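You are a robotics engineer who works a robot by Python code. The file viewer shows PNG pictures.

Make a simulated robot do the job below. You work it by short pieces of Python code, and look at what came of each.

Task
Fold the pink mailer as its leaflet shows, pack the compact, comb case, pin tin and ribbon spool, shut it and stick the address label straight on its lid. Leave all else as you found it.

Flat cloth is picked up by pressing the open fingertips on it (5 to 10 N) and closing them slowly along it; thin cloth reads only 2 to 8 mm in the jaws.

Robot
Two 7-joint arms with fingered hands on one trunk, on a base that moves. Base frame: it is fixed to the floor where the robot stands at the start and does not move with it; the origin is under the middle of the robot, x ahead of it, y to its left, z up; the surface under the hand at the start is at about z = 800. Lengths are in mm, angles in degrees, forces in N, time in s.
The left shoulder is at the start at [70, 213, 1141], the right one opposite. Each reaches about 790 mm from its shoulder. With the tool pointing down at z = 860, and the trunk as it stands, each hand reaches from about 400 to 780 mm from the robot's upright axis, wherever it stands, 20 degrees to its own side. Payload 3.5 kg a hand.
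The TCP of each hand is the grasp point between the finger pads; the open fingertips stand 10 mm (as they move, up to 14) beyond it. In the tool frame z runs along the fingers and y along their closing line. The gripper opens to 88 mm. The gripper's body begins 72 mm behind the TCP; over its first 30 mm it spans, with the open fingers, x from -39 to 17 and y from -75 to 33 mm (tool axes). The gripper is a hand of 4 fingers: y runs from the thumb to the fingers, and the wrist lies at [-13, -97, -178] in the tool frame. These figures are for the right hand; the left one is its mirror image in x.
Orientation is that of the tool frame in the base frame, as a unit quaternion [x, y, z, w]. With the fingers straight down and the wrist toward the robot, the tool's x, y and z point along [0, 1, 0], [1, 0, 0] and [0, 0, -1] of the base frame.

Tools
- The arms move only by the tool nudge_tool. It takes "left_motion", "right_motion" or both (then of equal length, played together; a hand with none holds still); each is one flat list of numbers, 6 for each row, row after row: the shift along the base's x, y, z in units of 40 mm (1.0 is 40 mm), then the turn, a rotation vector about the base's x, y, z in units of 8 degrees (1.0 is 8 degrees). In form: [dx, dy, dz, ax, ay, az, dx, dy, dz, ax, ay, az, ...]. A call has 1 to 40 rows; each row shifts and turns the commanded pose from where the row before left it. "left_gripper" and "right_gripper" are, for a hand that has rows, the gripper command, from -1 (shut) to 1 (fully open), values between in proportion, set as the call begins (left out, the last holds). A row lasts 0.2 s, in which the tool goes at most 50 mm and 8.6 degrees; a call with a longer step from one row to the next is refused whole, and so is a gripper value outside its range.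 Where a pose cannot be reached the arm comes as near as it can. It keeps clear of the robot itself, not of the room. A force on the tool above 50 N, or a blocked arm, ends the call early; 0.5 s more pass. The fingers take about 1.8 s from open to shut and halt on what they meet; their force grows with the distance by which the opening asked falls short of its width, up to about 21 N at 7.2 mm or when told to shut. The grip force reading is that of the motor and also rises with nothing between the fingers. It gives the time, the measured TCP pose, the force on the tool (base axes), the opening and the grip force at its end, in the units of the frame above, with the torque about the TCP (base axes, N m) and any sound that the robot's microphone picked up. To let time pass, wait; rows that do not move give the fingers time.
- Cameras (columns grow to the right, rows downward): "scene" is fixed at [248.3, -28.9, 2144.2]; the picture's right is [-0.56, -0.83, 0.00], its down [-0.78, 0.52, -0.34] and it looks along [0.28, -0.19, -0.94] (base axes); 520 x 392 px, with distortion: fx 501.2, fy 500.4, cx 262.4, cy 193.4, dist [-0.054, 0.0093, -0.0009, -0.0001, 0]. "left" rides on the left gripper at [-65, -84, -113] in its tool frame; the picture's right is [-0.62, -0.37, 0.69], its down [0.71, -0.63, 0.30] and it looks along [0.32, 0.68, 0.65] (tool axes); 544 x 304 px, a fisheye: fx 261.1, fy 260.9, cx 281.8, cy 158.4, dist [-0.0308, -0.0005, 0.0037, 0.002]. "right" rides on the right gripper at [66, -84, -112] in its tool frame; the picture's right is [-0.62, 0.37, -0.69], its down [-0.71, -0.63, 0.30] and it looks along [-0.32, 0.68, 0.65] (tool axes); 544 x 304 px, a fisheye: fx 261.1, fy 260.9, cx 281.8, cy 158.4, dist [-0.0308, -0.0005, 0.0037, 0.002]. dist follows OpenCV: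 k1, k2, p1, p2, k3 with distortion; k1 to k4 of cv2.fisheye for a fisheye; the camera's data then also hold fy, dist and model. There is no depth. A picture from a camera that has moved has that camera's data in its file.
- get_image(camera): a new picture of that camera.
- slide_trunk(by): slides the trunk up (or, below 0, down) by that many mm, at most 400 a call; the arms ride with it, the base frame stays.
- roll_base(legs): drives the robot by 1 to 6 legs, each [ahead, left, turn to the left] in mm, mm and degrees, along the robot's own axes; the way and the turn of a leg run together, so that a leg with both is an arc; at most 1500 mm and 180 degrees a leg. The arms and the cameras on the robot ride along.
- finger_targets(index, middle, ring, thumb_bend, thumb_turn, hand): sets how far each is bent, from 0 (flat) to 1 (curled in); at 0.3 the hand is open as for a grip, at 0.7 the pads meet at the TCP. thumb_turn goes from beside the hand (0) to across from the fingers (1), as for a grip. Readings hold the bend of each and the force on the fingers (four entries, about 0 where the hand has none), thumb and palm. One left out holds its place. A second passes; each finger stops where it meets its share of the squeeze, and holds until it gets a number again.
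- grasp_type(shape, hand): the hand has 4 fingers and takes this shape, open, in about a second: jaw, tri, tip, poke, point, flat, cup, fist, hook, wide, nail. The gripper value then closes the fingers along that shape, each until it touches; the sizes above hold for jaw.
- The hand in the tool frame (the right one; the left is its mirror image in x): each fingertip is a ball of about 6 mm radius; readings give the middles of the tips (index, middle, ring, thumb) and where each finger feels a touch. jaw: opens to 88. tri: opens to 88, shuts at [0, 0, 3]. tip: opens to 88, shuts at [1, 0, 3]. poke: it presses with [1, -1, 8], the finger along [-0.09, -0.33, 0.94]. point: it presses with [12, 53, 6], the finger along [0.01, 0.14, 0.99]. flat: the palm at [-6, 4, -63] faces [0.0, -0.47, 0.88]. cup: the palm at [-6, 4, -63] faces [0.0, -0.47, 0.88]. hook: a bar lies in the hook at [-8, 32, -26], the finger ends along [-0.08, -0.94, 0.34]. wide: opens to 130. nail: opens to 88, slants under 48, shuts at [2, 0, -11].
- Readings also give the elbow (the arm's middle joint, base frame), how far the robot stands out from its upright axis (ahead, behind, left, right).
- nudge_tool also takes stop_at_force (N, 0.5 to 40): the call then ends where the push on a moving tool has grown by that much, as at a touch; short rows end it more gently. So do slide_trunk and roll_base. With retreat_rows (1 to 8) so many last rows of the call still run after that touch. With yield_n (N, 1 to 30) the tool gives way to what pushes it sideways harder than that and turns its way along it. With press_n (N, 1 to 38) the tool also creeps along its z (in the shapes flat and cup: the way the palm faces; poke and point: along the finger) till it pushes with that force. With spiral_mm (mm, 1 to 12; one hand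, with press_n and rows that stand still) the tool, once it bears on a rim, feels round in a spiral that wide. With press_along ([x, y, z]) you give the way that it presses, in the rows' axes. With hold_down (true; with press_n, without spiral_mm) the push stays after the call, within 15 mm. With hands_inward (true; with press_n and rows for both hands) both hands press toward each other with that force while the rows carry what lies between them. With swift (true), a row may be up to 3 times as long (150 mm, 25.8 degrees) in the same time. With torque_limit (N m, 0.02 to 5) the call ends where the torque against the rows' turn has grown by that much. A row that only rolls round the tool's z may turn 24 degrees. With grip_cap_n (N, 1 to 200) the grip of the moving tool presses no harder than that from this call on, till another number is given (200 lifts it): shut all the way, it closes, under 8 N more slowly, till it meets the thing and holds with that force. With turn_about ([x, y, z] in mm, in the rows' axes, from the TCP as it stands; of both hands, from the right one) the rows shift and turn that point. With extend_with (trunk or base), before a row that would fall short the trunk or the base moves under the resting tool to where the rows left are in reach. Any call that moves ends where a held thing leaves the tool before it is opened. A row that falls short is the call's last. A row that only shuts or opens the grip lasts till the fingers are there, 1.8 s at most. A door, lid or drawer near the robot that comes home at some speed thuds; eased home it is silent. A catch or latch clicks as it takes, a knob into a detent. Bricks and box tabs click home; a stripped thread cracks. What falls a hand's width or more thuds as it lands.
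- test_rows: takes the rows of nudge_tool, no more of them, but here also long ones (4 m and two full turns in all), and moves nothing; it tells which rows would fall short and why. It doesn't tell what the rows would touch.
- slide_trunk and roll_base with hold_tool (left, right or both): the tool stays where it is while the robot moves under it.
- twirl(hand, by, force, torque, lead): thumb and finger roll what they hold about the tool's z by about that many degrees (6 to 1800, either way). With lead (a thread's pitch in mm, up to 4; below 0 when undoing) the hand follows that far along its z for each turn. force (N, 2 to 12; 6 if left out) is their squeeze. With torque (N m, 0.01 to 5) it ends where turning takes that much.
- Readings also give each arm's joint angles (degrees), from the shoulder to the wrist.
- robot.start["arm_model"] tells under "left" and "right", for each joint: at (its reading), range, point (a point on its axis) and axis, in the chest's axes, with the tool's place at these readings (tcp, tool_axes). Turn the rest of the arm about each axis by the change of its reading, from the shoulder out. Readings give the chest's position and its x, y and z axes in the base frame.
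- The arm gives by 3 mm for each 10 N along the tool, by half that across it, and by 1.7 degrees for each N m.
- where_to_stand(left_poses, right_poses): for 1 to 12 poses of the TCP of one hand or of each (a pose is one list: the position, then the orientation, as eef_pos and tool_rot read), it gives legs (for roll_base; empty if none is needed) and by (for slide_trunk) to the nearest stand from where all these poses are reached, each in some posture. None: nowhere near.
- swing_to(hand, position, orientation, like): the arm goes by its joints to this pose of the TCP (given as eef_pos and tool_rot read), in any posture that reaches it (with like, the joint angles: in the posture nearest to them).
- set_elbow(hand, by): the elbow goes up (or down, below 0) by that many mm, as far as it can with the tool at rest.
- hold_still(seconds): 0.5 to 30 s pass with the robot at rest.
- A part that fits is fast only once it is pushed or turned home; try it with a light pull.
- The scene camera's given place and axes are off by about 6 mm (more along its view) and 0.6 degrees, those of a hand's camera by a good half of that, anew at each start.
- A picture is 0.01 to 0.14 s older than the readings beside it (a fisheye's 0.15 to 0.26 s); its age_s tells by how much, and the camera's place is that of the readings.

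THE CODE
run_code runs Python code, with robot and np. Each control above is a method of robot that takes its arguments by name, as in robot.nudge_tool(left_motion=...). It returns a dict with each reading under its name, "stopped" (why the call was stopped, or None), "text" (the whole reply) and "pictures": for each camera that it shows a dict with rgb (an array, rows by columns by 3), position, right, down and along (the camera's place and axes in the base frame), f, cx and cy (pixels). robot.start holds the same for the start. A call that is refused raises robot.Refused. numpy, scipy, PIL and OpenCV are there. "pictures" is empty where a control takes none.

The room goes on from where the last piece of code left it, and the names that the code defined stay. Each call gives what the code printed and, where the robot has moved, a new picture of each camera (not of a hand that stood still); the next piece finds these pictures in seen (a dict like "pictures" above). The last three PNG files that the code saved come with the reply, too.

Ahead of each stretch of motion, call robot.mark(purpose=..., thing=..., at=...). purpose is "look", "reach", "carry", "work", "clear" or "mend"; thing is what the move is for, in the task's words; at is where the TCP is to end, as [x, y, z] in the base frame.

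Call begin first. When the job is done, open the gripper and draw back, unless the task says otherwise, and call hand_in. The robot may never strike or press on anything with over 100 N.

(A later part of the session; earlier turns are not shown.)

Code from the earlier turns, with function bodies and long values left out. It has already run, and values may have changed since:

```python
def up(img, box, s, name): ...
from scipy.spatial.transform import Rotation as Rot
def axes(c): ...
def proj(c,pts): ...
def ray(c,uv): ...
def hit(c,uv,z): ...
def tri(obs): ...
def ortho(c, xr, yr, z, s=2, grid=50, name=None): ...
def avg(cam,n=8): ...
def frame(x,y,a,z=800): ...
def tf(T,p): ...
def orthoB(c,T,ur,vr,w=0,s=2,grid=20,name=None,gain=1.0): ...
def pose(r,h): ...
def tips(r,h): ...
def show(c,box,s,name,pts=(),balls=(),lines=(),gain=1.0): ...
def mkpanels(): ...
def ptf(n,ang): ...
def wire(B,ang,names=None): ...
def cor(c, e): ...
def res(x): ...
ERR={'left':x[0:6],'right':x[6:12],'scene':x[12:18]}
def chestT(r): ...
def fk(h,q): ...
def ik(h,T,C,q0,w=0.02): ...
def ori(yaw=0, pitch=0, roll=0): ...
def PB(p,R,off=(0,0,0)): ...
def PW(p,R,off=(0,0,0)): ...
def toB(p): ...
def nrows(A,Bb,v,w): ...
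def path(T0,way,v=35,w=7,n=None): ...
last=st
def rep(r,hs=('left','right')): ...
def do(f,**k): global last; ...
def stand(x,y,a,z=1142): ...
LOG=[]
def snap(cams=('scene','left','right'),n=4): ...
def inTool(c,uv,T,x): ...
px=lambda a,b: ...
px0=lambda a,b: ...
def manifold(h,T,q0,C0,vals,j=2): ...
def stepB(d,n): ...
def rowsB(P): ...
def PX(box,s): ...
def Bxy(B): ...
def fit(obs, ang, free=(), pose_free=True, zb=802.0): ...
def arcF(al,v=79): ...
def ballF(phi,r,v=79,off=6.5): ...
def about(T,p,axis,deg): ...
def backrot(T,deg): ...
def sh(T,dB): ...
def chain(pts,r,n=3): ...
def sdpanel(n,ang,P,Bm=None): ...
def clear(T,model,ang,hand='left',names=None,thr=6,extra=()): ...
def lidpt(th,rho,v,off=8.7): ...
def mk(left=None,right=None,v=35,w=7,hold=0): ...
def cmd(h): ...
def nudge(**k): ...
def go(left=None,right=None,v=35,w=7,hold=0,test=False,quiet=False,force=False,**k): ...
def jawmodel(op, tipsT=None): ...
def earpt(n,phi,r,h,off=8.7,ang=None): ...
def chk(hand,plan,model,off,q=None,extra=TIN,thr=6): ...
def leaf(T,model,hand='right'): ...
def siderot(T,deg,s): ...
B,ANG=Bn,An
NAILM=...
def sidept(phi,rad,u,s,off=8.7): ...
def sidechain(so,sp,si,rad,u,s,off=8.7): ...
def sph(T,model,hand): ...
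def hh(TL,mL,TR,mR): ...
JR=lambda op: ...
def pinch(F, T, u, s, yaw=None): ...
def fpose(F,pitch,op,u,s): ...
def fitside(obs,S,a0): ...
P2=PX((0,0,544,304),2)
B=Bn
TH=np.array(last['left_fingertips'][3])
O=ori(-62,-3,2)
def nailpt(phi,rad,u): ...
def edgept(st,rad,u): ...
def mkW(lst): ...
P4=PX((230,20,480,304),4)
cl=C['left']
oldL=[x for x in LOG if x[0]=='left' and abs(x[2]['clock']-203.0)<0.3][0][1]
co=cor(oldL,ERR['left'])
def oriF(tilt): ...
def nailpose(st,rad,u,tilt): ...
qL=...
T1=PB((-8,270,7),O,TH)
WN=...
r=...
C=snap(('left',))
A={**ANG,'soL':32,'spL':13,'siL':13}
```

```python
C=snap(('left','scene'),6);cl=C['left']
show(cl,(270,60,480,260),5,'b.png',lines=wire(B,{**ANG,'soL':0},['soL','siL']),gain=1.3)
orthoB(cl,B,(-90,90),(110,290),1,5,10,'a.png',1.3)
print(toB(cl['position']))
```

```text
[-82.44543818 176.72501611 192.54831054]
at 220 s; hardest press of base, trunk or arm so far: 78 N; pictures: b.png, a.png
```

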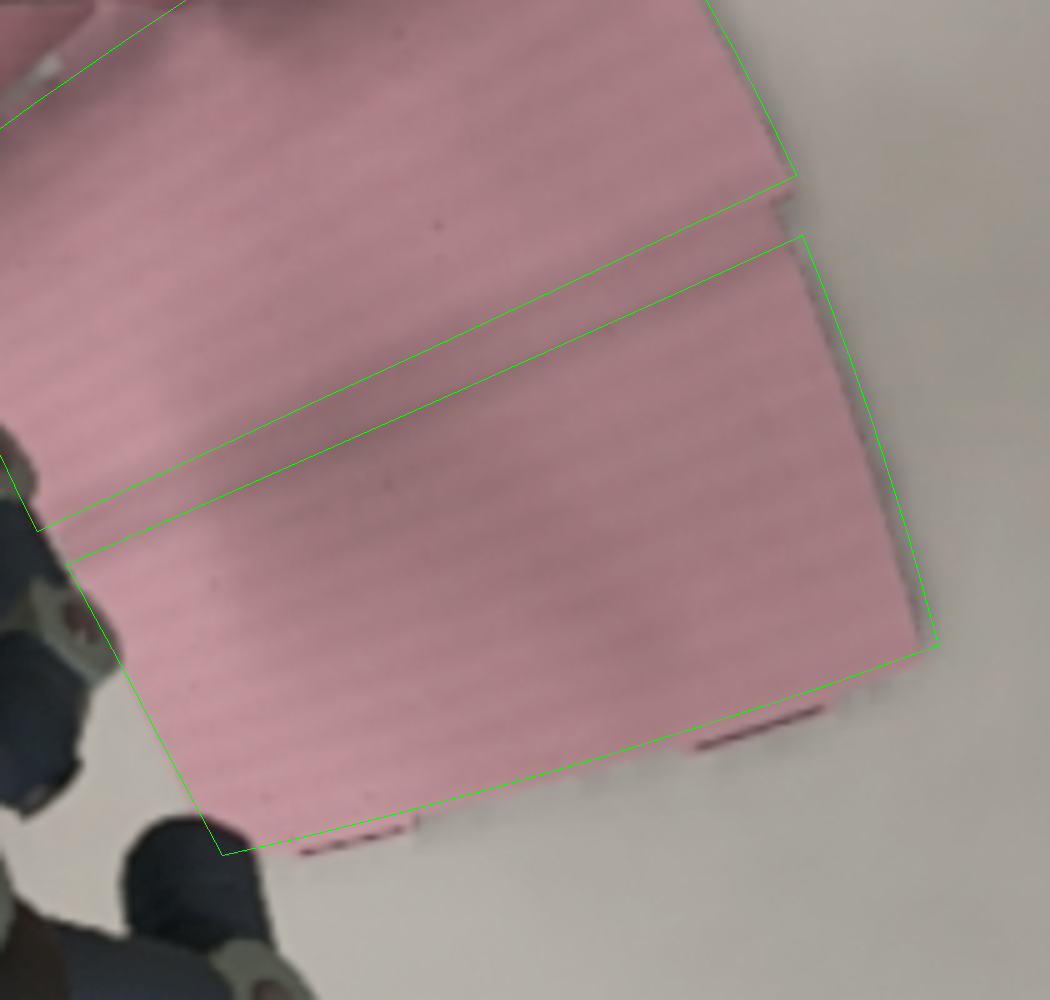

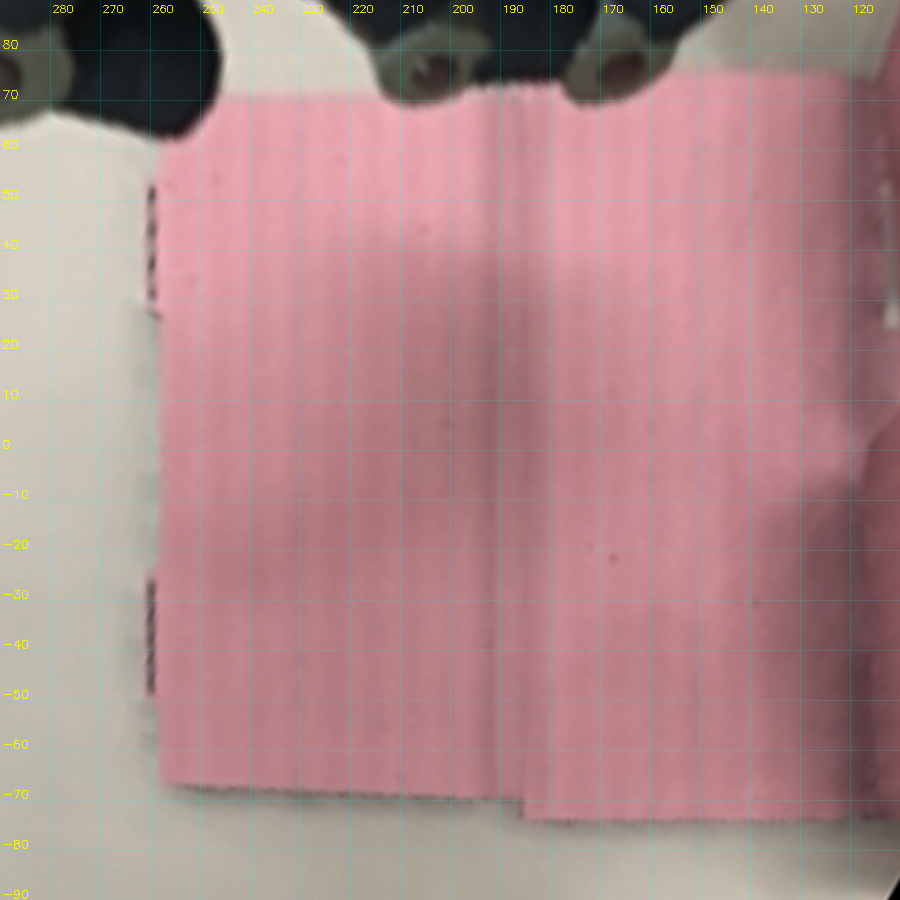

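```python
im=cl['rgb'].astype(float)
pts=[]
for y in range(130,300,20):
    row=im[y,440:544];yb=row[:,0]-row[:,2];i=np.argmax(yb>45)
    p=hit(cl,np.array([440+i-0.5,y]),800.6);pts.append(p);print(y,440+i,p.round(1))
pts=np.array(pts);co_=np.polyfit(pts[:,1],pts[:,0],1);print(co_,np.degrees(np.arctan(co_[0])),np.polyval(co_,[25,125]))
show(C['scene'],(40,230,300,360),4,'a.png',lines=[[(np.polyval(co_,y),y,800.6) for y in(-150,300)]])
```

```text
130 531 [478.5  78.6 800.6]
150 529 [482.4  92.7 800.6]
170 526 [486.4 107.3 800.6]
190 523 [489.8 122.8 800.6]
210 518 [494.5 139.  800.6]
230 513 [498.7 156.6 800.6]
250 506 [504.2 175.6 800.6]
270 499 [509.3 196.9 800.6]
290 490 [516.1 220.9 800.6]
[2.61896574e-01 4.57995675e+02] 14.67595414221864 [464.54308939 490.73274683]
at 220 s; hardest press of base, trunk or arm so far: 78 N; pictures: a.png
```

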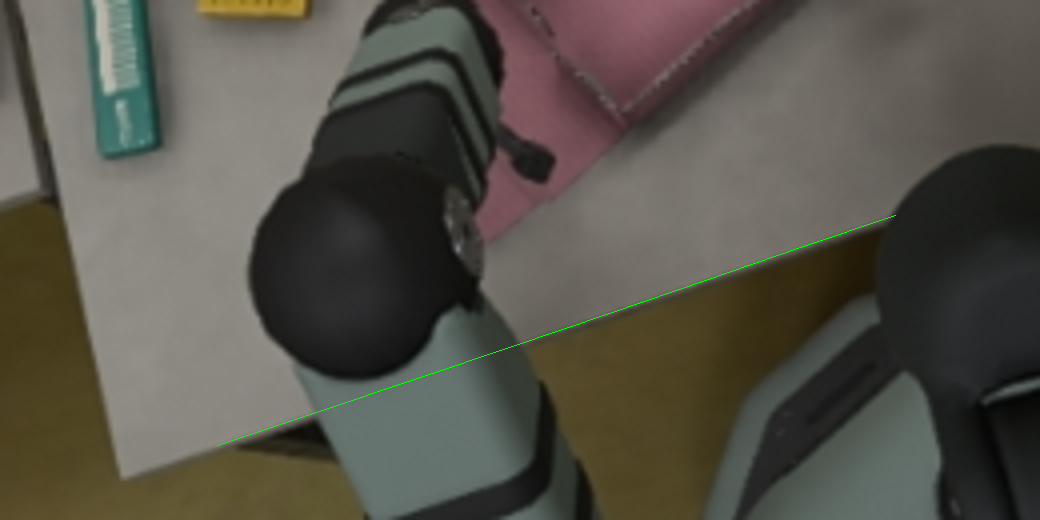

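```python
TN=np.array([0.9674,-0.2534,0]);TE=np.array([464.5,25,0])
ins=lambda p:float((np.array(p)-TE)@TN)
d=ins(tf(B,[-57,247,0]))+11;print(d,'box corner inside',ins(tf(B,[-77,118,0]))-d)
B0=B.copy();Bs=B.copy();Bs[:3,3]-=d*TN;print(Bxy(Bs))
TRn=pose(last,'right');TRn[:3,3]-=d*TN
qR,e,pp=ik('right',TRn,chestT(last),np.array(last['right_joint angles']));print('R',qR.round(),e)
B=Bs
qL=np.array(last['left_joint angles'])
for p,o in[((-62,280,15),(-52,7,0)),((-60,272,-10),(-52,7,0)),((-57,247,-10),(-52,7,0)),(sidechain(18,3,3,56,-54,1),(-52,7,0)),(sidechain(42,8,8,55,-50,1),(-54,7,0)),(sidechain(71,19,19,53,-45,1),(-58,7,0)),(sidechain(90,38,38,48,-41,1),(-62,7,0)),(sidechain(89,55,55,46,-40,1),(-66,7,0))]:
    T=PB(p,ori(*o),TH);qL,e,pp=ik('left',T,chestT(last),qL);print(np.round(p),T[:3,3].round(),qL.round(),round(e,1),pp[3].round(),hh(T,NAILM,TRn,jawmodel(45)))
for F,p_ in[((170,134),20),((100,116),20),((61,77),16),((69,42),0),((98,14),-4)]:
    T=fpose(F,p_,56 if F[1]>50 else 20,-15,1);qL,e,pp=ik('left',T,chestT(last),qL);print(F,T[:3,3].round(),qL.round(),round(e,1),pp[3].round(),pp[5].round(),hh(T,jawmodel(56),TRn,jawmodel(45)))
B=B0
```

```text
84.61379337705917 box corner inside 24.122907951988523
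[np.float64(577.0102826901544), np.float64(-109.86387200025672), np.float64(9.74217642075695)]
R [121.   1.  -3. 127. -36.  24. -66.] 0.004016578166358019
[-62 280  15] [489. 139. 808.] [ 122.   49.   -5.  136.  -26.   18. -105.] 0.0 [ 370.  372. 1220.] 234.0
[-60 272 -10] [492. 131. 783.] [ 113.   47.    0.  132.  -29.   20. -106.] 0.0 [ 387.  368. 1194.] 225.5
[-57 247 -10] [500. 107. 783.] [ 110.   43.    5.  133.  -28.   25. -103.] 0.0 [ 407.  354. 1188.] 200.5
[-54. 243.  40.] [503. 103. 832.] [123.  41.   1. 139. -23.  24. -96.] 0.0 [ 395.  347. 1242.] 196.9
[-50. 208.  95.] [513.  69. 887.] [123. -19. -34. 141. -81.  23. -77.] 10.7 [ 482.   83. 1278.] 168.7
[-45. 129. 126.] [530.  -9. 919.] [144. -20.  -6. 141. -54.  26. -55.] 0.3 [ 421.   55. 1351.] 108.8
[-41.  66.  95.] [543. -71. 888.] [139. -20.  11. 132. -37.  30. -45.] 0.0 [ 436.   49. 1333.] 42.0
[-40.  64.  67.] [543. -75. 860.] [131. -20.   9. 128. -39.  30. -52.] 0.0 [ 459.   55. 1305.] 24.4
(170, 134) [528.  87. 926.] [132.  14. -20. 122. -64. -22. -94.] 0.0 [ 438.  238. 1312.] [ 515.  239. 1060.] 174.4
(100, 116) [540.  18. 908.] [127.   6. -10. 123. -61. -10. -91.] 0.0 [ 464.  199. 1299.] [ 527.  170. 1042.] 102.7
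(61, 77) [546. -20. 872.] [123.  -1.  -3. 119. -56.  -1. -87.] 0.0 [ 483.  161. 1278.] [ 535.  123. 1016.] 55.7
(69, 42) [548. -29. 846.] [127. -14.   1. 118. -43.   2. -73.] 0.0 [ 474.   88. 1294.] [ 544.   69. 1024.] 40.6
(98, 14) [543.  -0. 819.] [124. -14.  -2. 117. -42.   2. -75.] 0.0 [ 483.   90. 1278.] [ 541.   85. 1003.] 65.3
at 220 s; hardest press of base, trunk or arm so far: 78 N; pictures: none, as the robot has not moved
```

```python
B=Bs
WL=mkW([((-20,250,85),(-58,-12,8)),((-58,282,30),(-55,7,0))])
B=B0
T0=cmd('right');print(T0[:3,3].round(1))
Tu=T0.copy();Tu[2,3]+=2.5;Te=Tu.copy();Te[:3,3]-=d*TN
robot.mark(purpose='mend',thing='pink mailer (slide it so the left flap overhangs)',at=(pose(last,'right')[:3,3]-d*TN).round().tolist())
r=go(left=WL,right=[Tu,Te],v=14,w=6)
B=Bs
C=snap()
show(C['left'],(0,0,544,304),2,'b.png',lines=wire(B,ANG)+[[(np.polyval(co_,y),y,800.6) for y in(-150,0,100,200,300)]],gain=1.2)
show(C['scene'],(100,140,300,320),5,'c.png',lines=wire(B,ANG))
```

```text
[ 660.  -166.3  804.7]
t 223.7 stopped: None
left W [491.1 140.7 822.6] B [-119.3  296.5   20.6] ypr [-55.    7.    0.1] F [-0.3, 0.0, 0.1] open 8.4 ff [0.1, 0.1, 0.0, 0.1, 0.1, 0.1]
   tipsB [[-132.2, 309.3, 50.5], [-117.8, 307.8, 59.8], [-108.5, 317.3, 66.8], [-135.1, 317.2, 29.3]] q [127.4, 49.2, -6.8, 137.0, -23.2, 14.1, -105.1] elb [360.3, 372.3, 1239.4]
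right W [ 580.2 -140.8  812.4] B [-79.1   4.   10.4] ypr [52.1  0.2 -0.4] F [4.2, -0.9, 18.5] open 45.4 ff [7.3, 0.6, 0.0, 0.0, 10.6, 0.0]
   tipsB [[-63.4, 31.2, 7.5], [-54.3, 20.4, 7.1], [-42.1, 12.8, 10.5], [-93.5, -19.8, 8.2]] q [121.5, 0.7, -3.1, 127.5, -35.9, 24.9, -66.1] elb [546.1, -266.8, 1271.9]
  > right_touch: [[6.8, 32.7, 8.5], [-5.9, 26.7, 9.9], -, [-1.6, -31.0, 8.8]]
at 224 s; hardest press of base, trunk or arm so far: 78 N; pictures: scene, right, left, b.png, c.png
```

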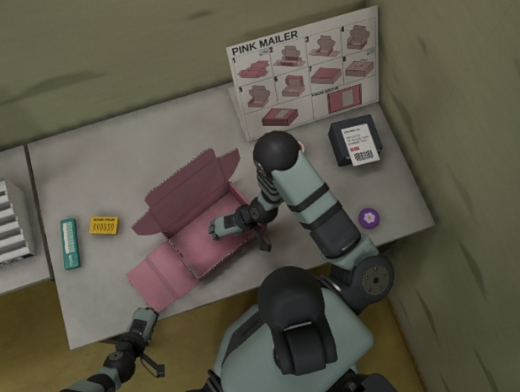

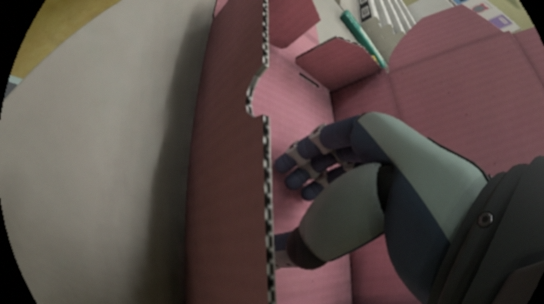

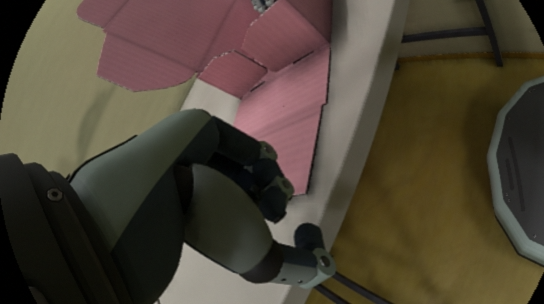

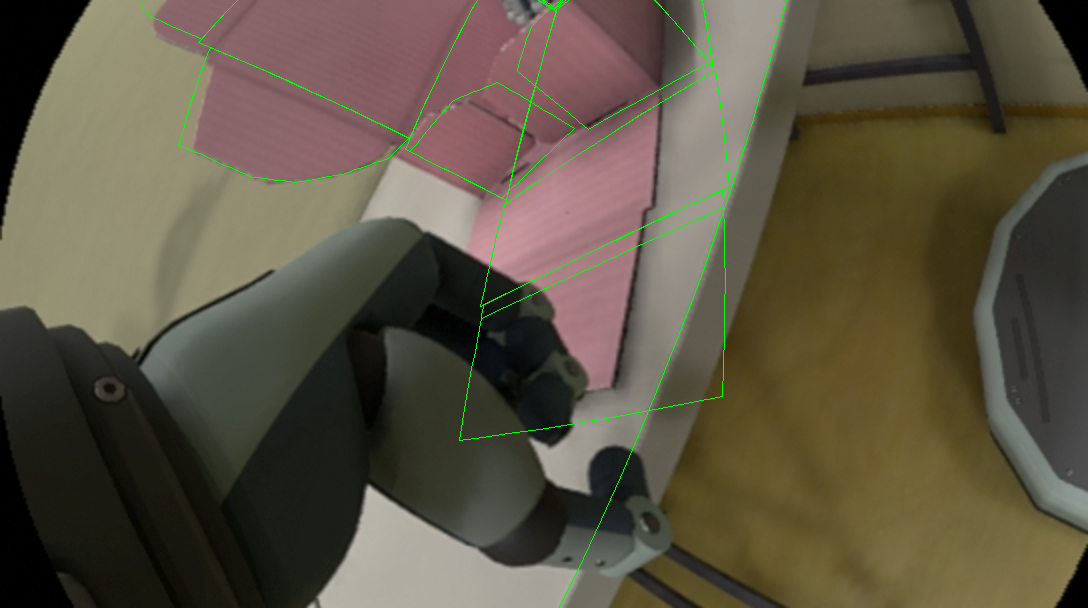

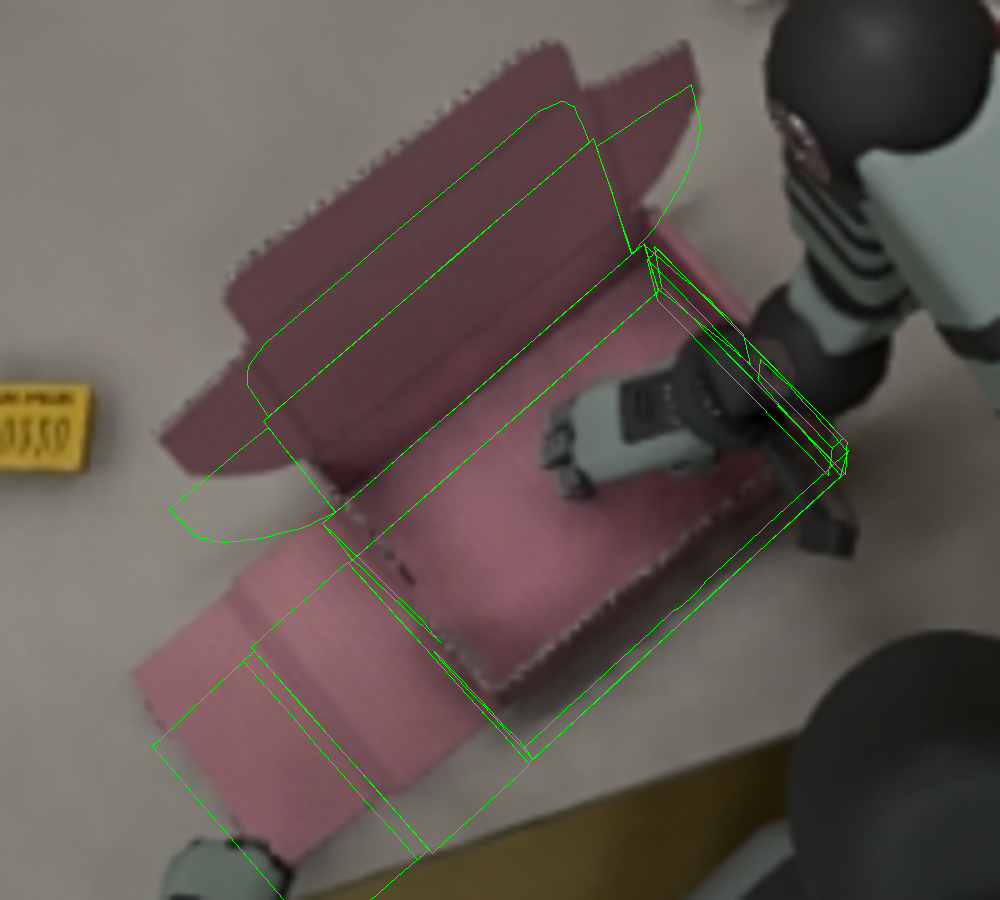

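```python
Ps=PX((100,140,300,320),5);cl,cr,cs=C['left'],C['right'],C['scene']
obs=[(cl,P2(616,388),'siL',(-70.5,259.5)),(cl,P2(653,207),'soL',(-76,186)),(cl,P2(660,88),'base',(-76,117)),(cl,P2(484,196),'base',(75,114)),
(cr,P2(663,182),'base',(75,114)),(cs,Ps(132,672),'siL',(70.5,259.5)),(cs,Ps(397,795),'soL',(-76,186))]
Bn,a=fit(obs,ANG)
B=Bn
print('ball target inside',ins(tf(B,[-57,247,0])),'corner',ins(tf(B,[-69.6,256.4,0])),'box corner',ins(tf(B,[-77,118,0])));rep(last,('right',))
show(cl,(0,0,544,304),2,'b.png',lines=wire(B,ANG),gain=1.2)
show(cs,(100,140,300,320),5,'c.png',lines=wire(B,ANG))
```

```text
pose [ 602.  -118.5    6.1] {} res [ 1.6  1.2 -0.6 -0.7  0.4  1.5 -0.3  1.1 -1.1  3.   0.  -0.4  0.8 -0.4]
ball target inside 28.552339676510634 corner 13.437674479150461 box corner 55.58561297672003
t 223.7 stopped: None
right W [ 580.2 -140.8  812.4] B [-24.1 -19.9  10.4] ypr [55.8  0.2 -0.4] F [4.2, -0.9, 18.5] open 45.4 ff [7.3, 0.6, 0.0, 0.0, 10.6, 0.0]
   tipsB [[-10.1, 8.4, 7.5], [-0.3, -1.9, 7.1], [12.3, -8.7, 10.5], [-36.9, -44.5, 8.2]] q [121.5, 0.7, -3.1, 127.5, -35.9, 24.9, -66.1] elb [546.1, -266.8, 1271.9]
  > right_touch: [[6.8, 32.7, 8.5], [-5.9, 26.7, 9.9], -, [-1.6, -31.0, 8.8]]
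at 224 s; hardest press of base, trunk or arm so far: 78 N; pictures: b.png, c.png
```

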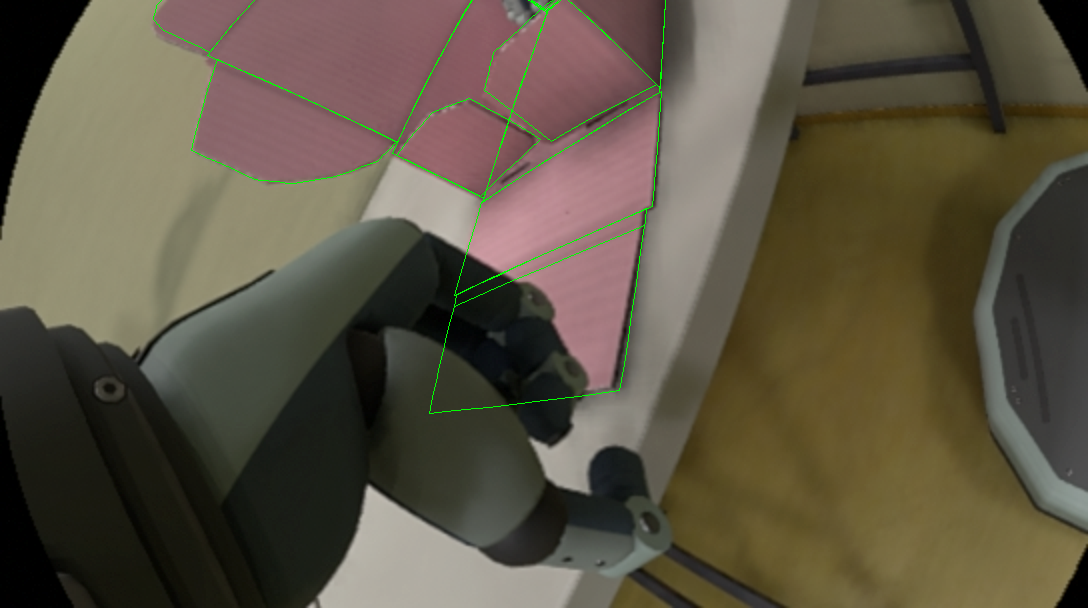

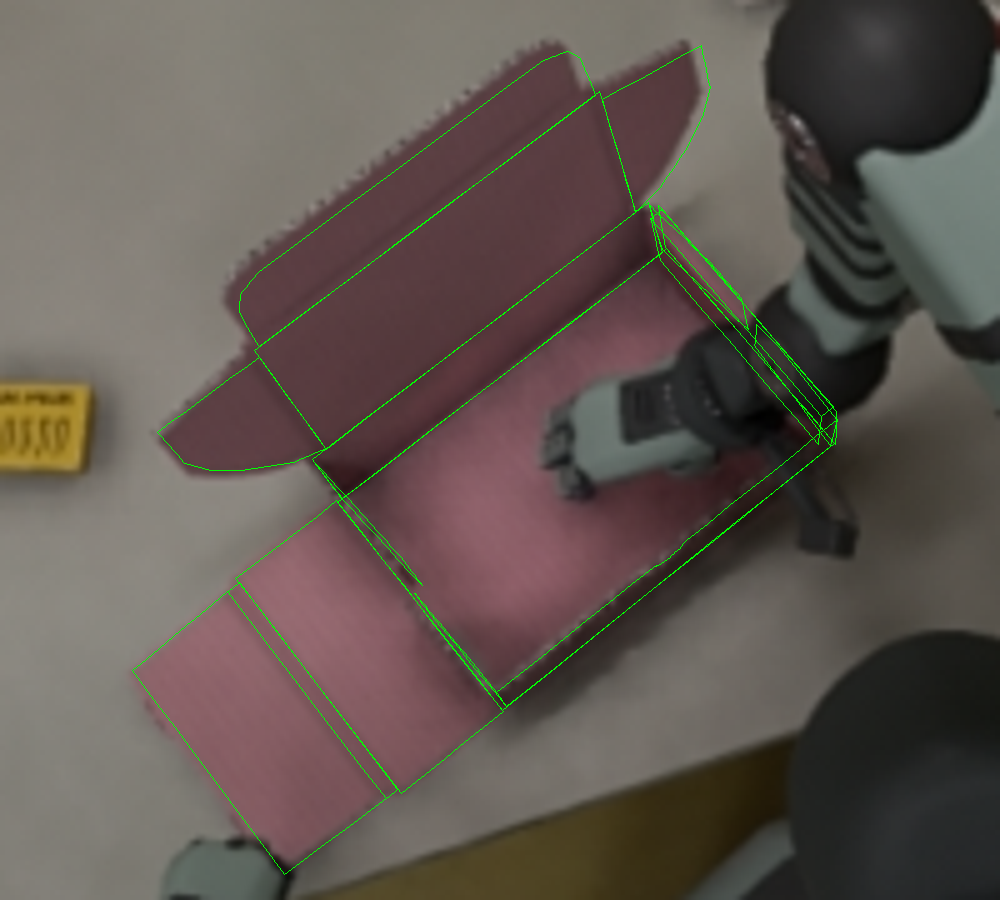

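```python
T0=cmd('right');Te=about(T0,T0[:3,3],[0,0,1],6);Te[:3,3]-=30*TN
robot.mark(purpose='mend',thing='pink mailer (slide it so the left flap overhangs)',at=(pose(last,'right')[:3,3]-30*TN).round().tolist())
Tb=pose(last,'right')
r=go(right=Te,v=8,w=3)
Ta_=pose(last,'right');Bp=Ta_@np.linalg.inv(Tb)@B;Bp=frame(Bp[0,3],Bp[1,3],np.degrees(np.arctan2(Bp[1,0],Bp[0,0])),802.0);print(Bxy(Bp))
C=snap()
show(C['left'],(0,0,544,304),2,'b.png',lines=wire(Bp,ANG)+[[(np.polyval(co_,y),y,800.6) for y in(-150,0,100,200,300)]],gain=1.2)
show(C['scene'],(100,140,300,320),5,'c.png',lines=wire(Bp,ANG))
```

```text
t 224.9 stopped: None
right W [ 551.  -134.7  813.6] B [-52.5 -10.7  11.6] ypr [61.5  0.3 -0.5] F [5.7, -1.2, 17.6] open 45.4 ff [6.5, 0.7, 0.0, 0.1, 10.7, 0.0]
   tipsB [[-41.4, 18.8, 8.7], [-30.6, 9.6, 8.4], [-17.4, 4.1, 11.8], [-61.3, -37.4, 9.7]] q [121.0, 0.4, -2.4, 131.2, -38.0, 25.4, -73.6] elb [545.2, -263.9, 1270.6]
  > right_touch: [[7.5, 33.0, 9.3], [-6.3, 27.6, 10.2], -, [-1.9, -30.6, 9.2]]
[np.float64(570.5198489813179), np.float64(-110.31854663081111), np.float64(11.841443128290305)]
at 225 s; hardest press of base, trunk or arm so far: 78 N; pictures: scene, right, b.png, c.png
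```

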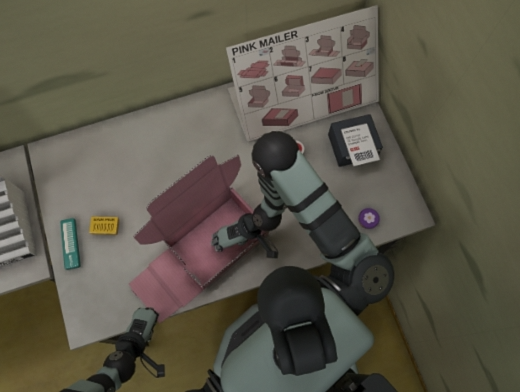

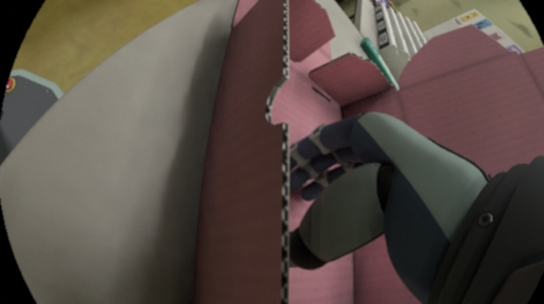

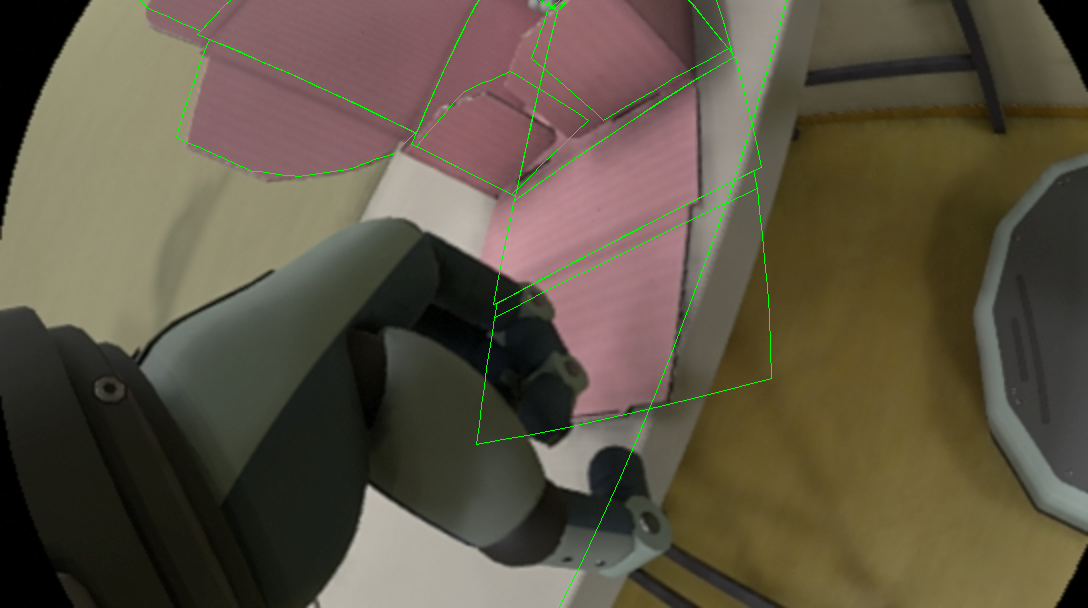

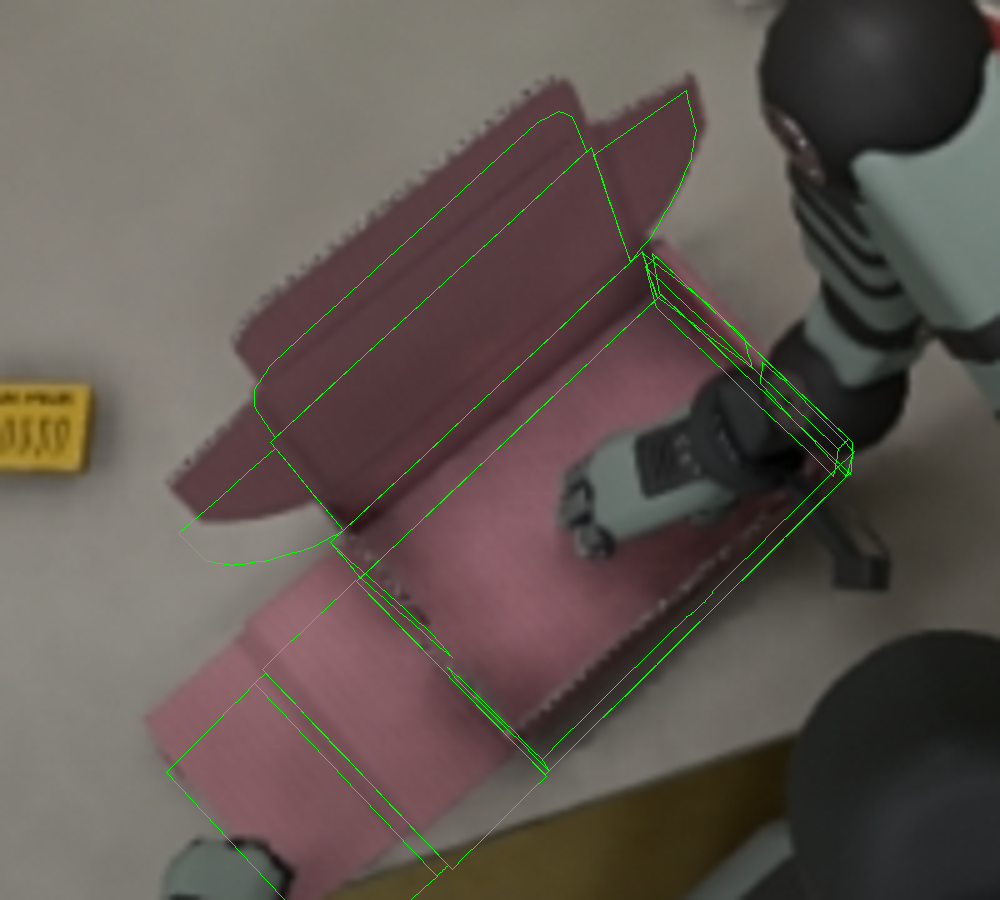

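```python
cl,cr,cs=C['left'],C['right'],C['scene']
obs=[(cl,P2(669,402),'siL',(-70.5,259.5)),(cl,P2(700,202),'soL',(-76,186)),(cl,P2(696,77),'base',(-76,117)),(cl,P2(498,196),'base',(75,114)),
(cr,P2(680,212),'base',(75,114)),(cs,Ps(145,720),'siL',(70.5,259.5))]
B,a=fit(obs,ANG)
print('corner',ins(tf(B,[-69.6,256.4,0])),'box corner',ins(tf(B,[-77,118,0])));rep(last,('right',))
T0=cmd('right');Te=T0.copy();Te[:3,3]-=26*TN
r=go(right=Te,v=9)
C=snap()
Bp=B.copy();Bp[:3,3]-=18*TN
show(C['left'],(0,0,544,304),2,'b.png',lines=wire(Bp,ANG)+[[(np.polyval(co_,y),y,800.6) for y in(-150,0,100,200,300)]],gain=1.2)
show(C['scene'],(100,140,300,320),5,'c.png',lines=wire(Bp,ANG))
```

```text
pose [ 581.7 -112.4    7. ] {} res [ 2.5  1.5 -0.8 -0.6  0.6  1.7  0.2  0.7  0.5  3.8 -0.4 -1. ]
corner -11.163974835228057 box corner 33.084017652160995
t 224.9 stopped: None
right W [ 551.  -134.7  813.6] B [-33.2 -18.4  11.6] ypr [60.6  0.3 -0.5] F [5.7, -1.2, 17.6] open 45.4 ff [6.5, 0.7, 0.0, 0.1, 10.7, 0.0]
   tipsB [[-21.6, 10.9, 8.7], [-11.1, 1.5, 8.4], [2.1, -4.2, 11.8], [-42.4, -45.0, 9.7]] q [121.0, 0.4, -2.4, 131.2, -38.0, 25.4, -73.6] elb [545.2, -263.9, 1270.6]
  > right_touch: [[7.5, 33.0, 9.3], [-6.3, 27.6, 10.2], -, [-1.9, -30.6, 9.2]]
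t 226.0 stopped: None
right W [ 526.5 -128.8  812.7] B [-56.8  -9.5  10.7] ypr [60.6  0.3 -0.5] F [7.1, -2.9, 20.4] open 45.4 ff [8.6, 0.7, 0.0, 0.0, 11.0, 0.0]
   tipsB [[-45.2, 19.8, 7.8], [-34.7, 10.4, 7.5], [-21.5, 4.7, 10.9], [-66.0, -36.1, 8.8]] q [120.2, -0.2, -0.9, 135.4, -38.3, 30.4, -75.6] elb [547.8, -260.6, 1267.0]
  > right_touch: [[7.6, 32.8, 8.8], [-6.1, 26.7, 9.2], -, [-3.4, -30.8, 9.1]]
at 226 s; hardest press of base, trunk or arm so far: 78 N; pictures: scene, right, b.png, c.png
```

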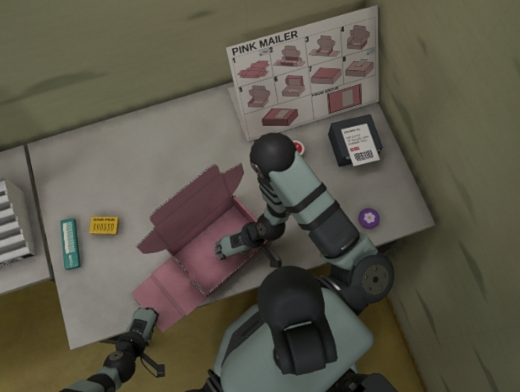

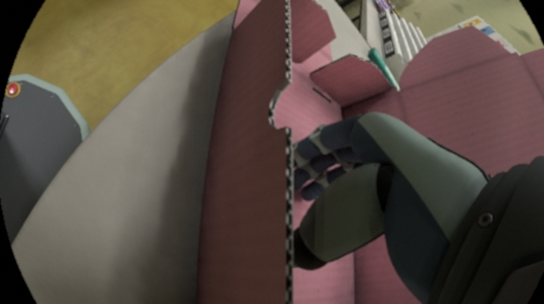

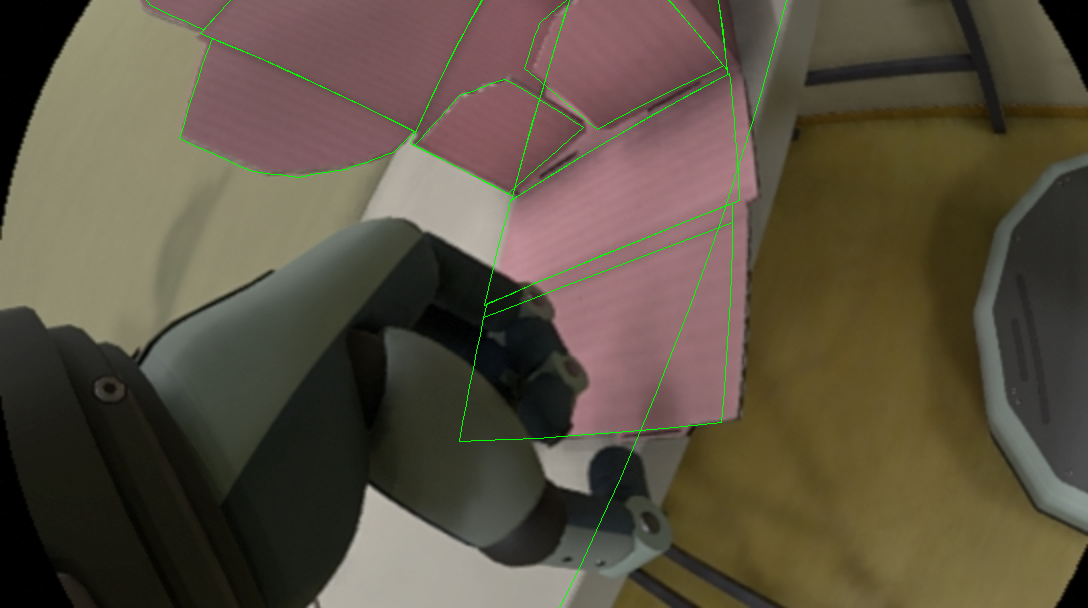

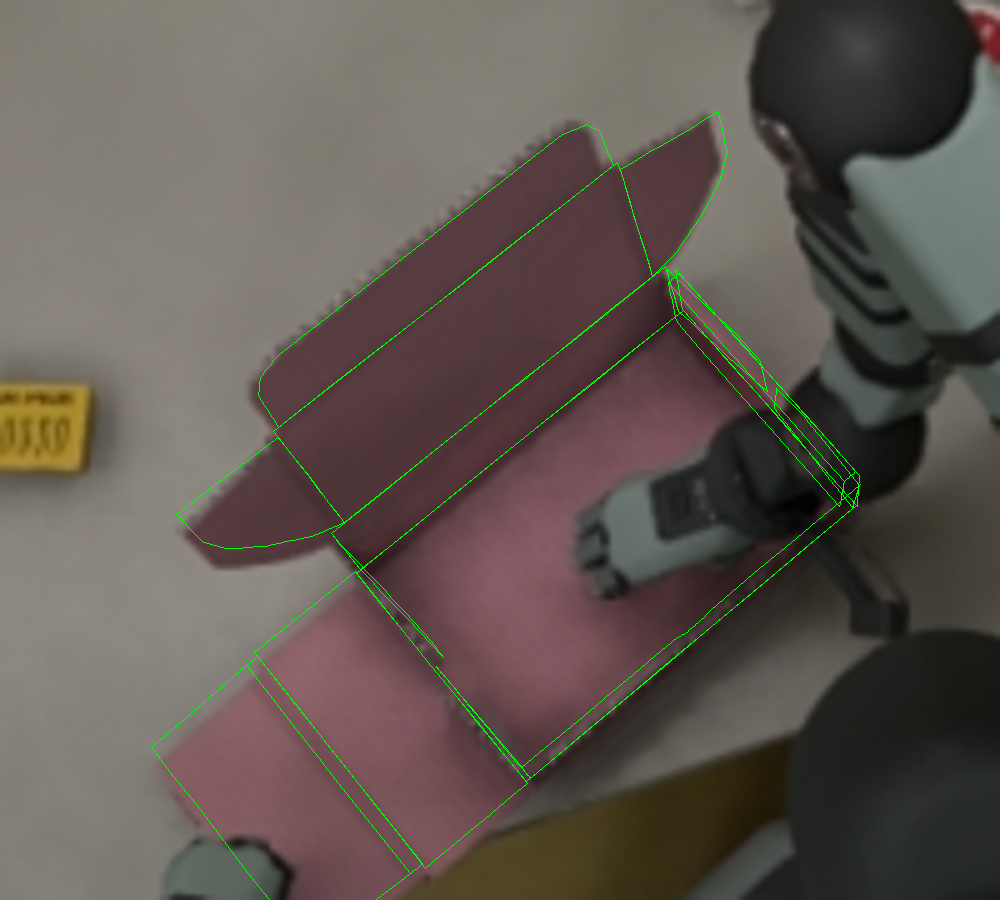

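```python
cl,cr,cs=C['left'],C['right'],C['scene']
obs=[(cl,P2(740,418),'siL',(-70.5,259.5)),(cl,P2(757,196),'soL',(-76,186)),(cl,P2(741,70),'base',(-76,117)),(cl,P2(516,194),'base',(75,114)),
(cr,P2(682,215),'base',(75,114)),(cs,Ps(156,768),'siL',(70.5,259.5))]
B,a=fit(obs,ANG)
print('corner',ins(tf(B,[-69.6,256.4,0])),'box corner',ins(tf(B,[-77,118,0])));rep(last)
qL=np.array(last['left_joint angles'])
pl=[((-56,280,12),(-55,7,0)),((-57,274,-11),(-55,7,0)),((-57,248,-11),(-55,7,0)),((-56,246,4),(-55,7,0)),(sidechain(8,1,1,53,-52,1),(-55,7,0)),(sidechain(16,3,3,53,-48,1),(-55,7,0)),(sidechain(24,5,5,53,-46,1),(-55,7,0))]
WL=mkW(pl)
for (p,o),T in zip(pl,WL):
    qL,e,pp=ik('left',T,chestT(last),qL);S=sph(T,{'t':NAILM['thumb']},'left')
    print(np.round(p),qL.round(),round(e,1),'ins',round(ins(tf(B,p)),1),'table clear',np.hypot(np.maximum(-(S[:,:3]-TE)@TN,0),np.maximum(S[:,2]-800.6,0)).__sub__(S[:,3]).min().round(1),clear(T,NAILM,ANG,'left',names=['siL'],thr=5))
go(left=WL,v=10,test=True)
```

```text
pose [ 560.3 -106.9    7.7] {} res [ 1.6  1.6 -0.9 -0.5 -0.4 -0.9  0.4  0.6  0.4  2.  -0.  -1.6]
corner -36.097655209905874 box corner 9.854430119542652
t 226.0 stopped: None
left W [491.2 140.5 822.4] B [-35.1 254.4  20.4] ypr [-53.    7.    0.1] F [0.4, 0.3, -0.4] open 8.4 ff [0.0, 0.0, 0.1, 0.0, 0.1, 0.1]
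   tipsB [[-48.4, 266.8, 50.3], [-34.0, 265.8, 59.6], [-25.0, 275.6, 66.6], [-51.6, 274.6, 29.1]] q [127.4, 49.2, -6.9, 137.1, -23.2, 14.1, -105.1] elb [360.9, 371.0, 1233.5]
right W [ 526.5 -128.8  812.7] B [-36.4 -17.2  10.7] ypr [59.9  0.3 -0.5] F [7.1, -2.9, 20.4] open 45.4 ff [8.6, 0.7, 0.0, 0.0, 11.0, 0.0]
   tipsB [[-24.4, 12.0, 7.8], [-14.0, 2.4, 7.5], [-0.9, -3.4, 10.9], [-46.0, -43.7, 8.8]] q [120.2, -0.2, -0.9, 135.4, -38.3, 30.4, -75.6] elb [547.8, -260.6, 1267.0]
  > right_touch: [[7.6, 32.8, 8.8], [-6.1, 26.7, 9.2], -, [-3.4, -30.8, 9.1]]
[-56 280  12] [ 123.   50.   -6.  134.  -24.   12. -108.] 0.0 ins -32.5 table clear 25.8 ['thumb/table:5']
[-57 274 -11] [ 115.   49.   -1.  131.  -27.   14. -109.] 0.0 ins -31.2 table clear 22.2 ['thumb/table:-18', 'fist/siL:-6i', 'fist/table:-4']
[-57 248 -11] [ 111.   46.    4.  133.  -27.   19. -107.] 0.0 ins -21.2 table clear 12.2 ['thumb/siL:-0o', 'thumb/table:-18', 'fist/siL:-6i', 'fist/table:-4']
[-56 246   4] [ 115.   45.    3.  135.  -25.   19. -106.] 0.0 ins -19.6 table clear 11.0 ['thumb/siL:-6i', 'thumb/table:-3']
[-52. 245.  12.] [ 118.   45.    2.  135.  -24.   19. -104.] 0.0 ins -15.3 table clear 11.1 ['thumb/siL:3i']
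[-48. 241.  34.] [ 123.   43.    1.  138.  -22.   19. -100.] 0.0 ins -10.3 table clear 27.8 []
[-46. 234.  55.] [129.  41.   1. 140. -20.  19. -96.] 0.0 ins -5.6 table clear 47.7 []
14 every row is in reach
at 226 s; hardest press of base, trunk or arm so far: 78 N; pictures: scene
```

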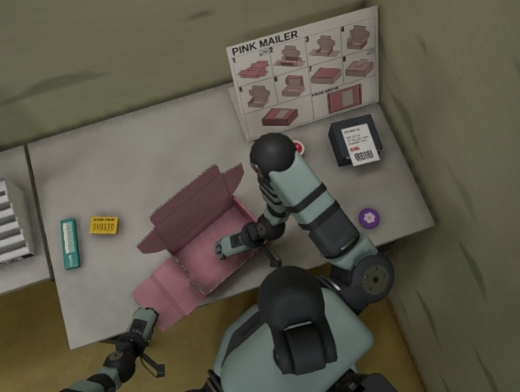

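```python
qL=np.array(last['left_joint angles'])
pl=[((-57,278,8),(-55,12,0)),((-58,272,-6),(-55,15,0)),((-58,259,-6),(-55,15,0)),((-57,249,-2),(-55,14,0)),(sidechain(8,1,1,54,-54,1),(-55,11,0)),(sidechain(16,3,3,54,-51,1),(-55,8,0)),(sidechain(22,4,4,54,-49,1),(-55,7,0))]
WL=mkW(pl)
for (p,o),T,so in zip(pl,WL,[0,0,0,2.5,9,18,25]):
    qL,e,pp=ik('left',T,chestT(last),qL)
    print(np.round(p),qL.round(),round(e,1),clear(T,NAILM,{**ANG,'soL':so},'left',names=['siL'],thr=5))
robot.mark(purpose='work',thing='left side wall of the pink mailer',at=WL[-1][:3,3].round().tolist())
r=go(left=WL,v=9,stop_at_force=12)
C=snap(('left',))
A={**ANG,'soL':22,'spL':4,'siL':4}
show(C['left'],(0,0,544,304),2,'b.png',lines=wire(B,A),gain=1.2)
```

```text
[-57 278   8] [ 120.   54.   -6.  133.  -29.    9. -114.] 0.0 ['thumb/table:1']
[-58 272  -6] [ 113.   56.   -2.  131.  -33.    8. -117.] 0.0 ['thumb/table:-13', 'fist/siL:3i']
[-58 259  -6] [ 110.   55.    1.  131.  -33.   11. -117.] 0.0 ['thumb/siL:-1o', 'thumb/table:-13', 'fist/siL:3i']
[-57 249  -2] [ 110.   53.    2.  133.  -32.   14. -116.] 0.0 ['thumb/siL:-1o', 'thumb/table:-9', 'fist/siL:1i']
[-54. 246.  13.] [ 116.   49.    1.  135.  -28.   17. -110.] 0.0 ['thumb/siL:-1o', 'fist/siL:2i']
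[-51. 242.  35.] [ 123.   45.    0.  138.  -23.   18. -102.] 0.0 ['thumb/siL:-2o']
[-49. 237.  49.] [127.  43.   1. 140. -20.  19. -97.] 0.0 ['thumb/siL:-1o']
t 230.7 stopped: None
left W [499.3 103.2 840.5] B [-32.1 216.4  38.5] ypr [-54.9   7.2  -0.2] F [-1.9, 1.7, -0.9] open 8.9 ff [0.1, 0.0, 0.0, 0.1, 1.5, 0.0]
   tipsB [[-44.9, 229.4, 68.4], [-30.5, 227.9, 77.6], [-21.2, 237.5, 84.5], [-48.2, 237.0, 46.8]] q [126.9, 44.7, 1.4, 140.0, -19.0, 18.7, -98.7] elb [377.9, 356.4, 1245.4]
  > left_touch: [-, -, -, [-3.0, -21.8, -16.9]]
  > right_touch: [[6.9, 32.8, 8.6], [-6.0, 27.1, 8.7], -, [-3.0, -31.9, 9.0]]
at 231 s; hardest press of base, trunk or arm so far: 78 N; pictures: scene, left, b.png
```

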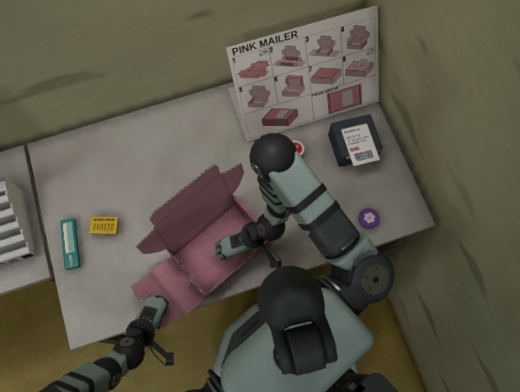

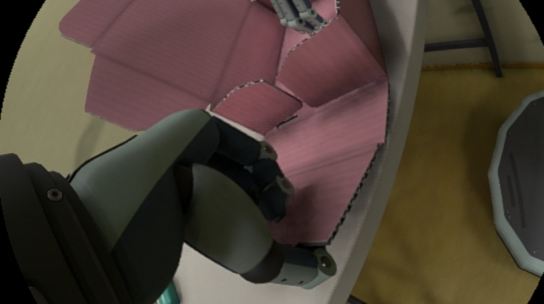

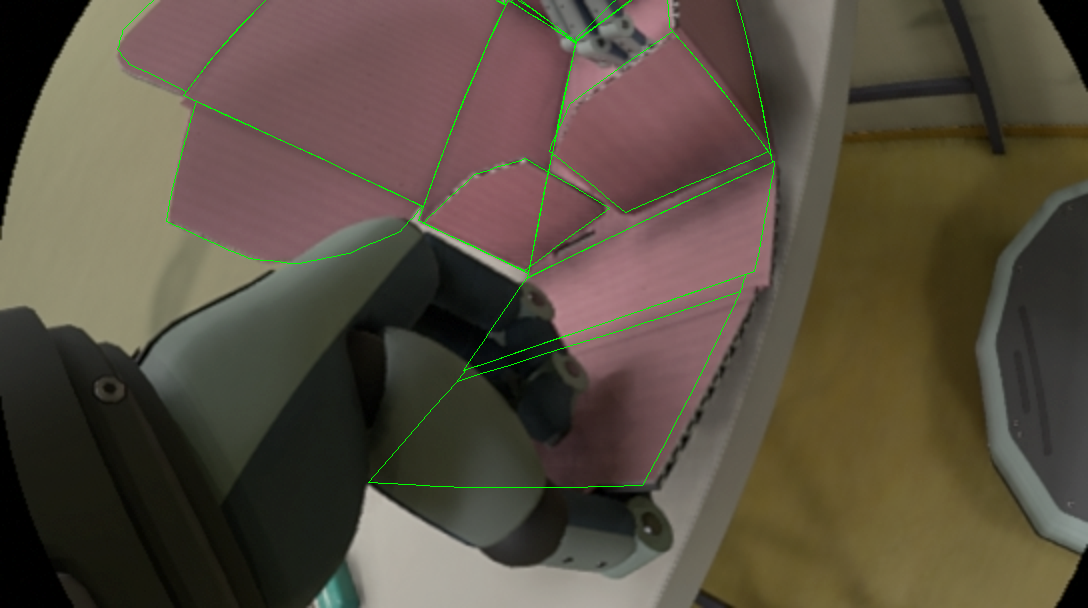

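```python
B1=B.copy();WL=[];WR=[];T0=cmd('right')
for du,st,u in[(30,(24,6,6),-48),(60,(30,8,8),-47),(92,(38,10,10),-46)]:
    B=sh(B1,(du,0,0));WL.append(PB(sidechain(*st,54,u,1),ori(-56,7,0),TH));B=B1;WR.append(sh(T0,(du,0,0)))
robot.mark(purpose='carry',thing='pink mailer (back onto the table)',at=sh(pose(last,'right'),(92,0,0))[:3,3].round().tolist())
r=go(left=WL,right=WR,v=11)
Bp=sh(B1,(88,0,0))
C=snap()
A={**ANG,'soL':38,'spL':10,'siL':10}
show(C['left'],(0,0,544,304),2,'b.png',lines=wire(Bp,A),gain=1.2)
show(C['right'],(0,0,544,304),2,'a.png',lines=wire(Bp,A),gain=1.2)
show(C['scene'],(100,120,300,300),5,'c.png',lines=wire(Bp,A))
```

```text
t 233.2 stopped: None
left W [596.9  88.9 884.7] B [ 62.7 189.   82.7] ypr [-55.8   6.9  -0.3] F [0.1, 0.5, -0.3] open 8.9 ff [0.0, 0.0, 0.0, 0.0, 0.8, 0.0]
   tipsB [[50.3, 202.1, 112.7], [64.6, 200.5, 121.8], [74.1, 209.9, 128.7], [46.9, 209.9, 91.1]] q [131.6, 31.7, 12.0, 124.5, -12.5, 5.9, -75.6] elb [411.0, 302.9, 1289.3]
right W [ 612.4 -113.7  811.9] B [ 50.7 -13.8   9.9] ypr [60.   0.1  0.1] F [-4.8, -1.7, 22.6] open 46.0 ff [5.0, 5.3, 0.1, 0.1, 12.8, 0.0]
   tipsB [[59.8, 11.6, 6.7], [71.6, 3.5, 7.1], [86.2, 0.0, 9.7], [30.9, -41.0, 8.2]] q [120.9, -1.9, -0.5, 116.8, -33.8, 14.8, -61.7] elb [547.0, -251.4, 1270.4]
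  > left_touch: [-, -, -, [-4.3, -21.2, -13.8]]
  > right_touch: [[9.4, 28.9, 9.6], [-8.5, 24.9, 8.8], -, [1.5, -35.5, 9.6]]
at 233 s; hardest press of base, trunk or arm so far: 78 N; pictures: scene, right, left, b.png, a.png, c.png
```

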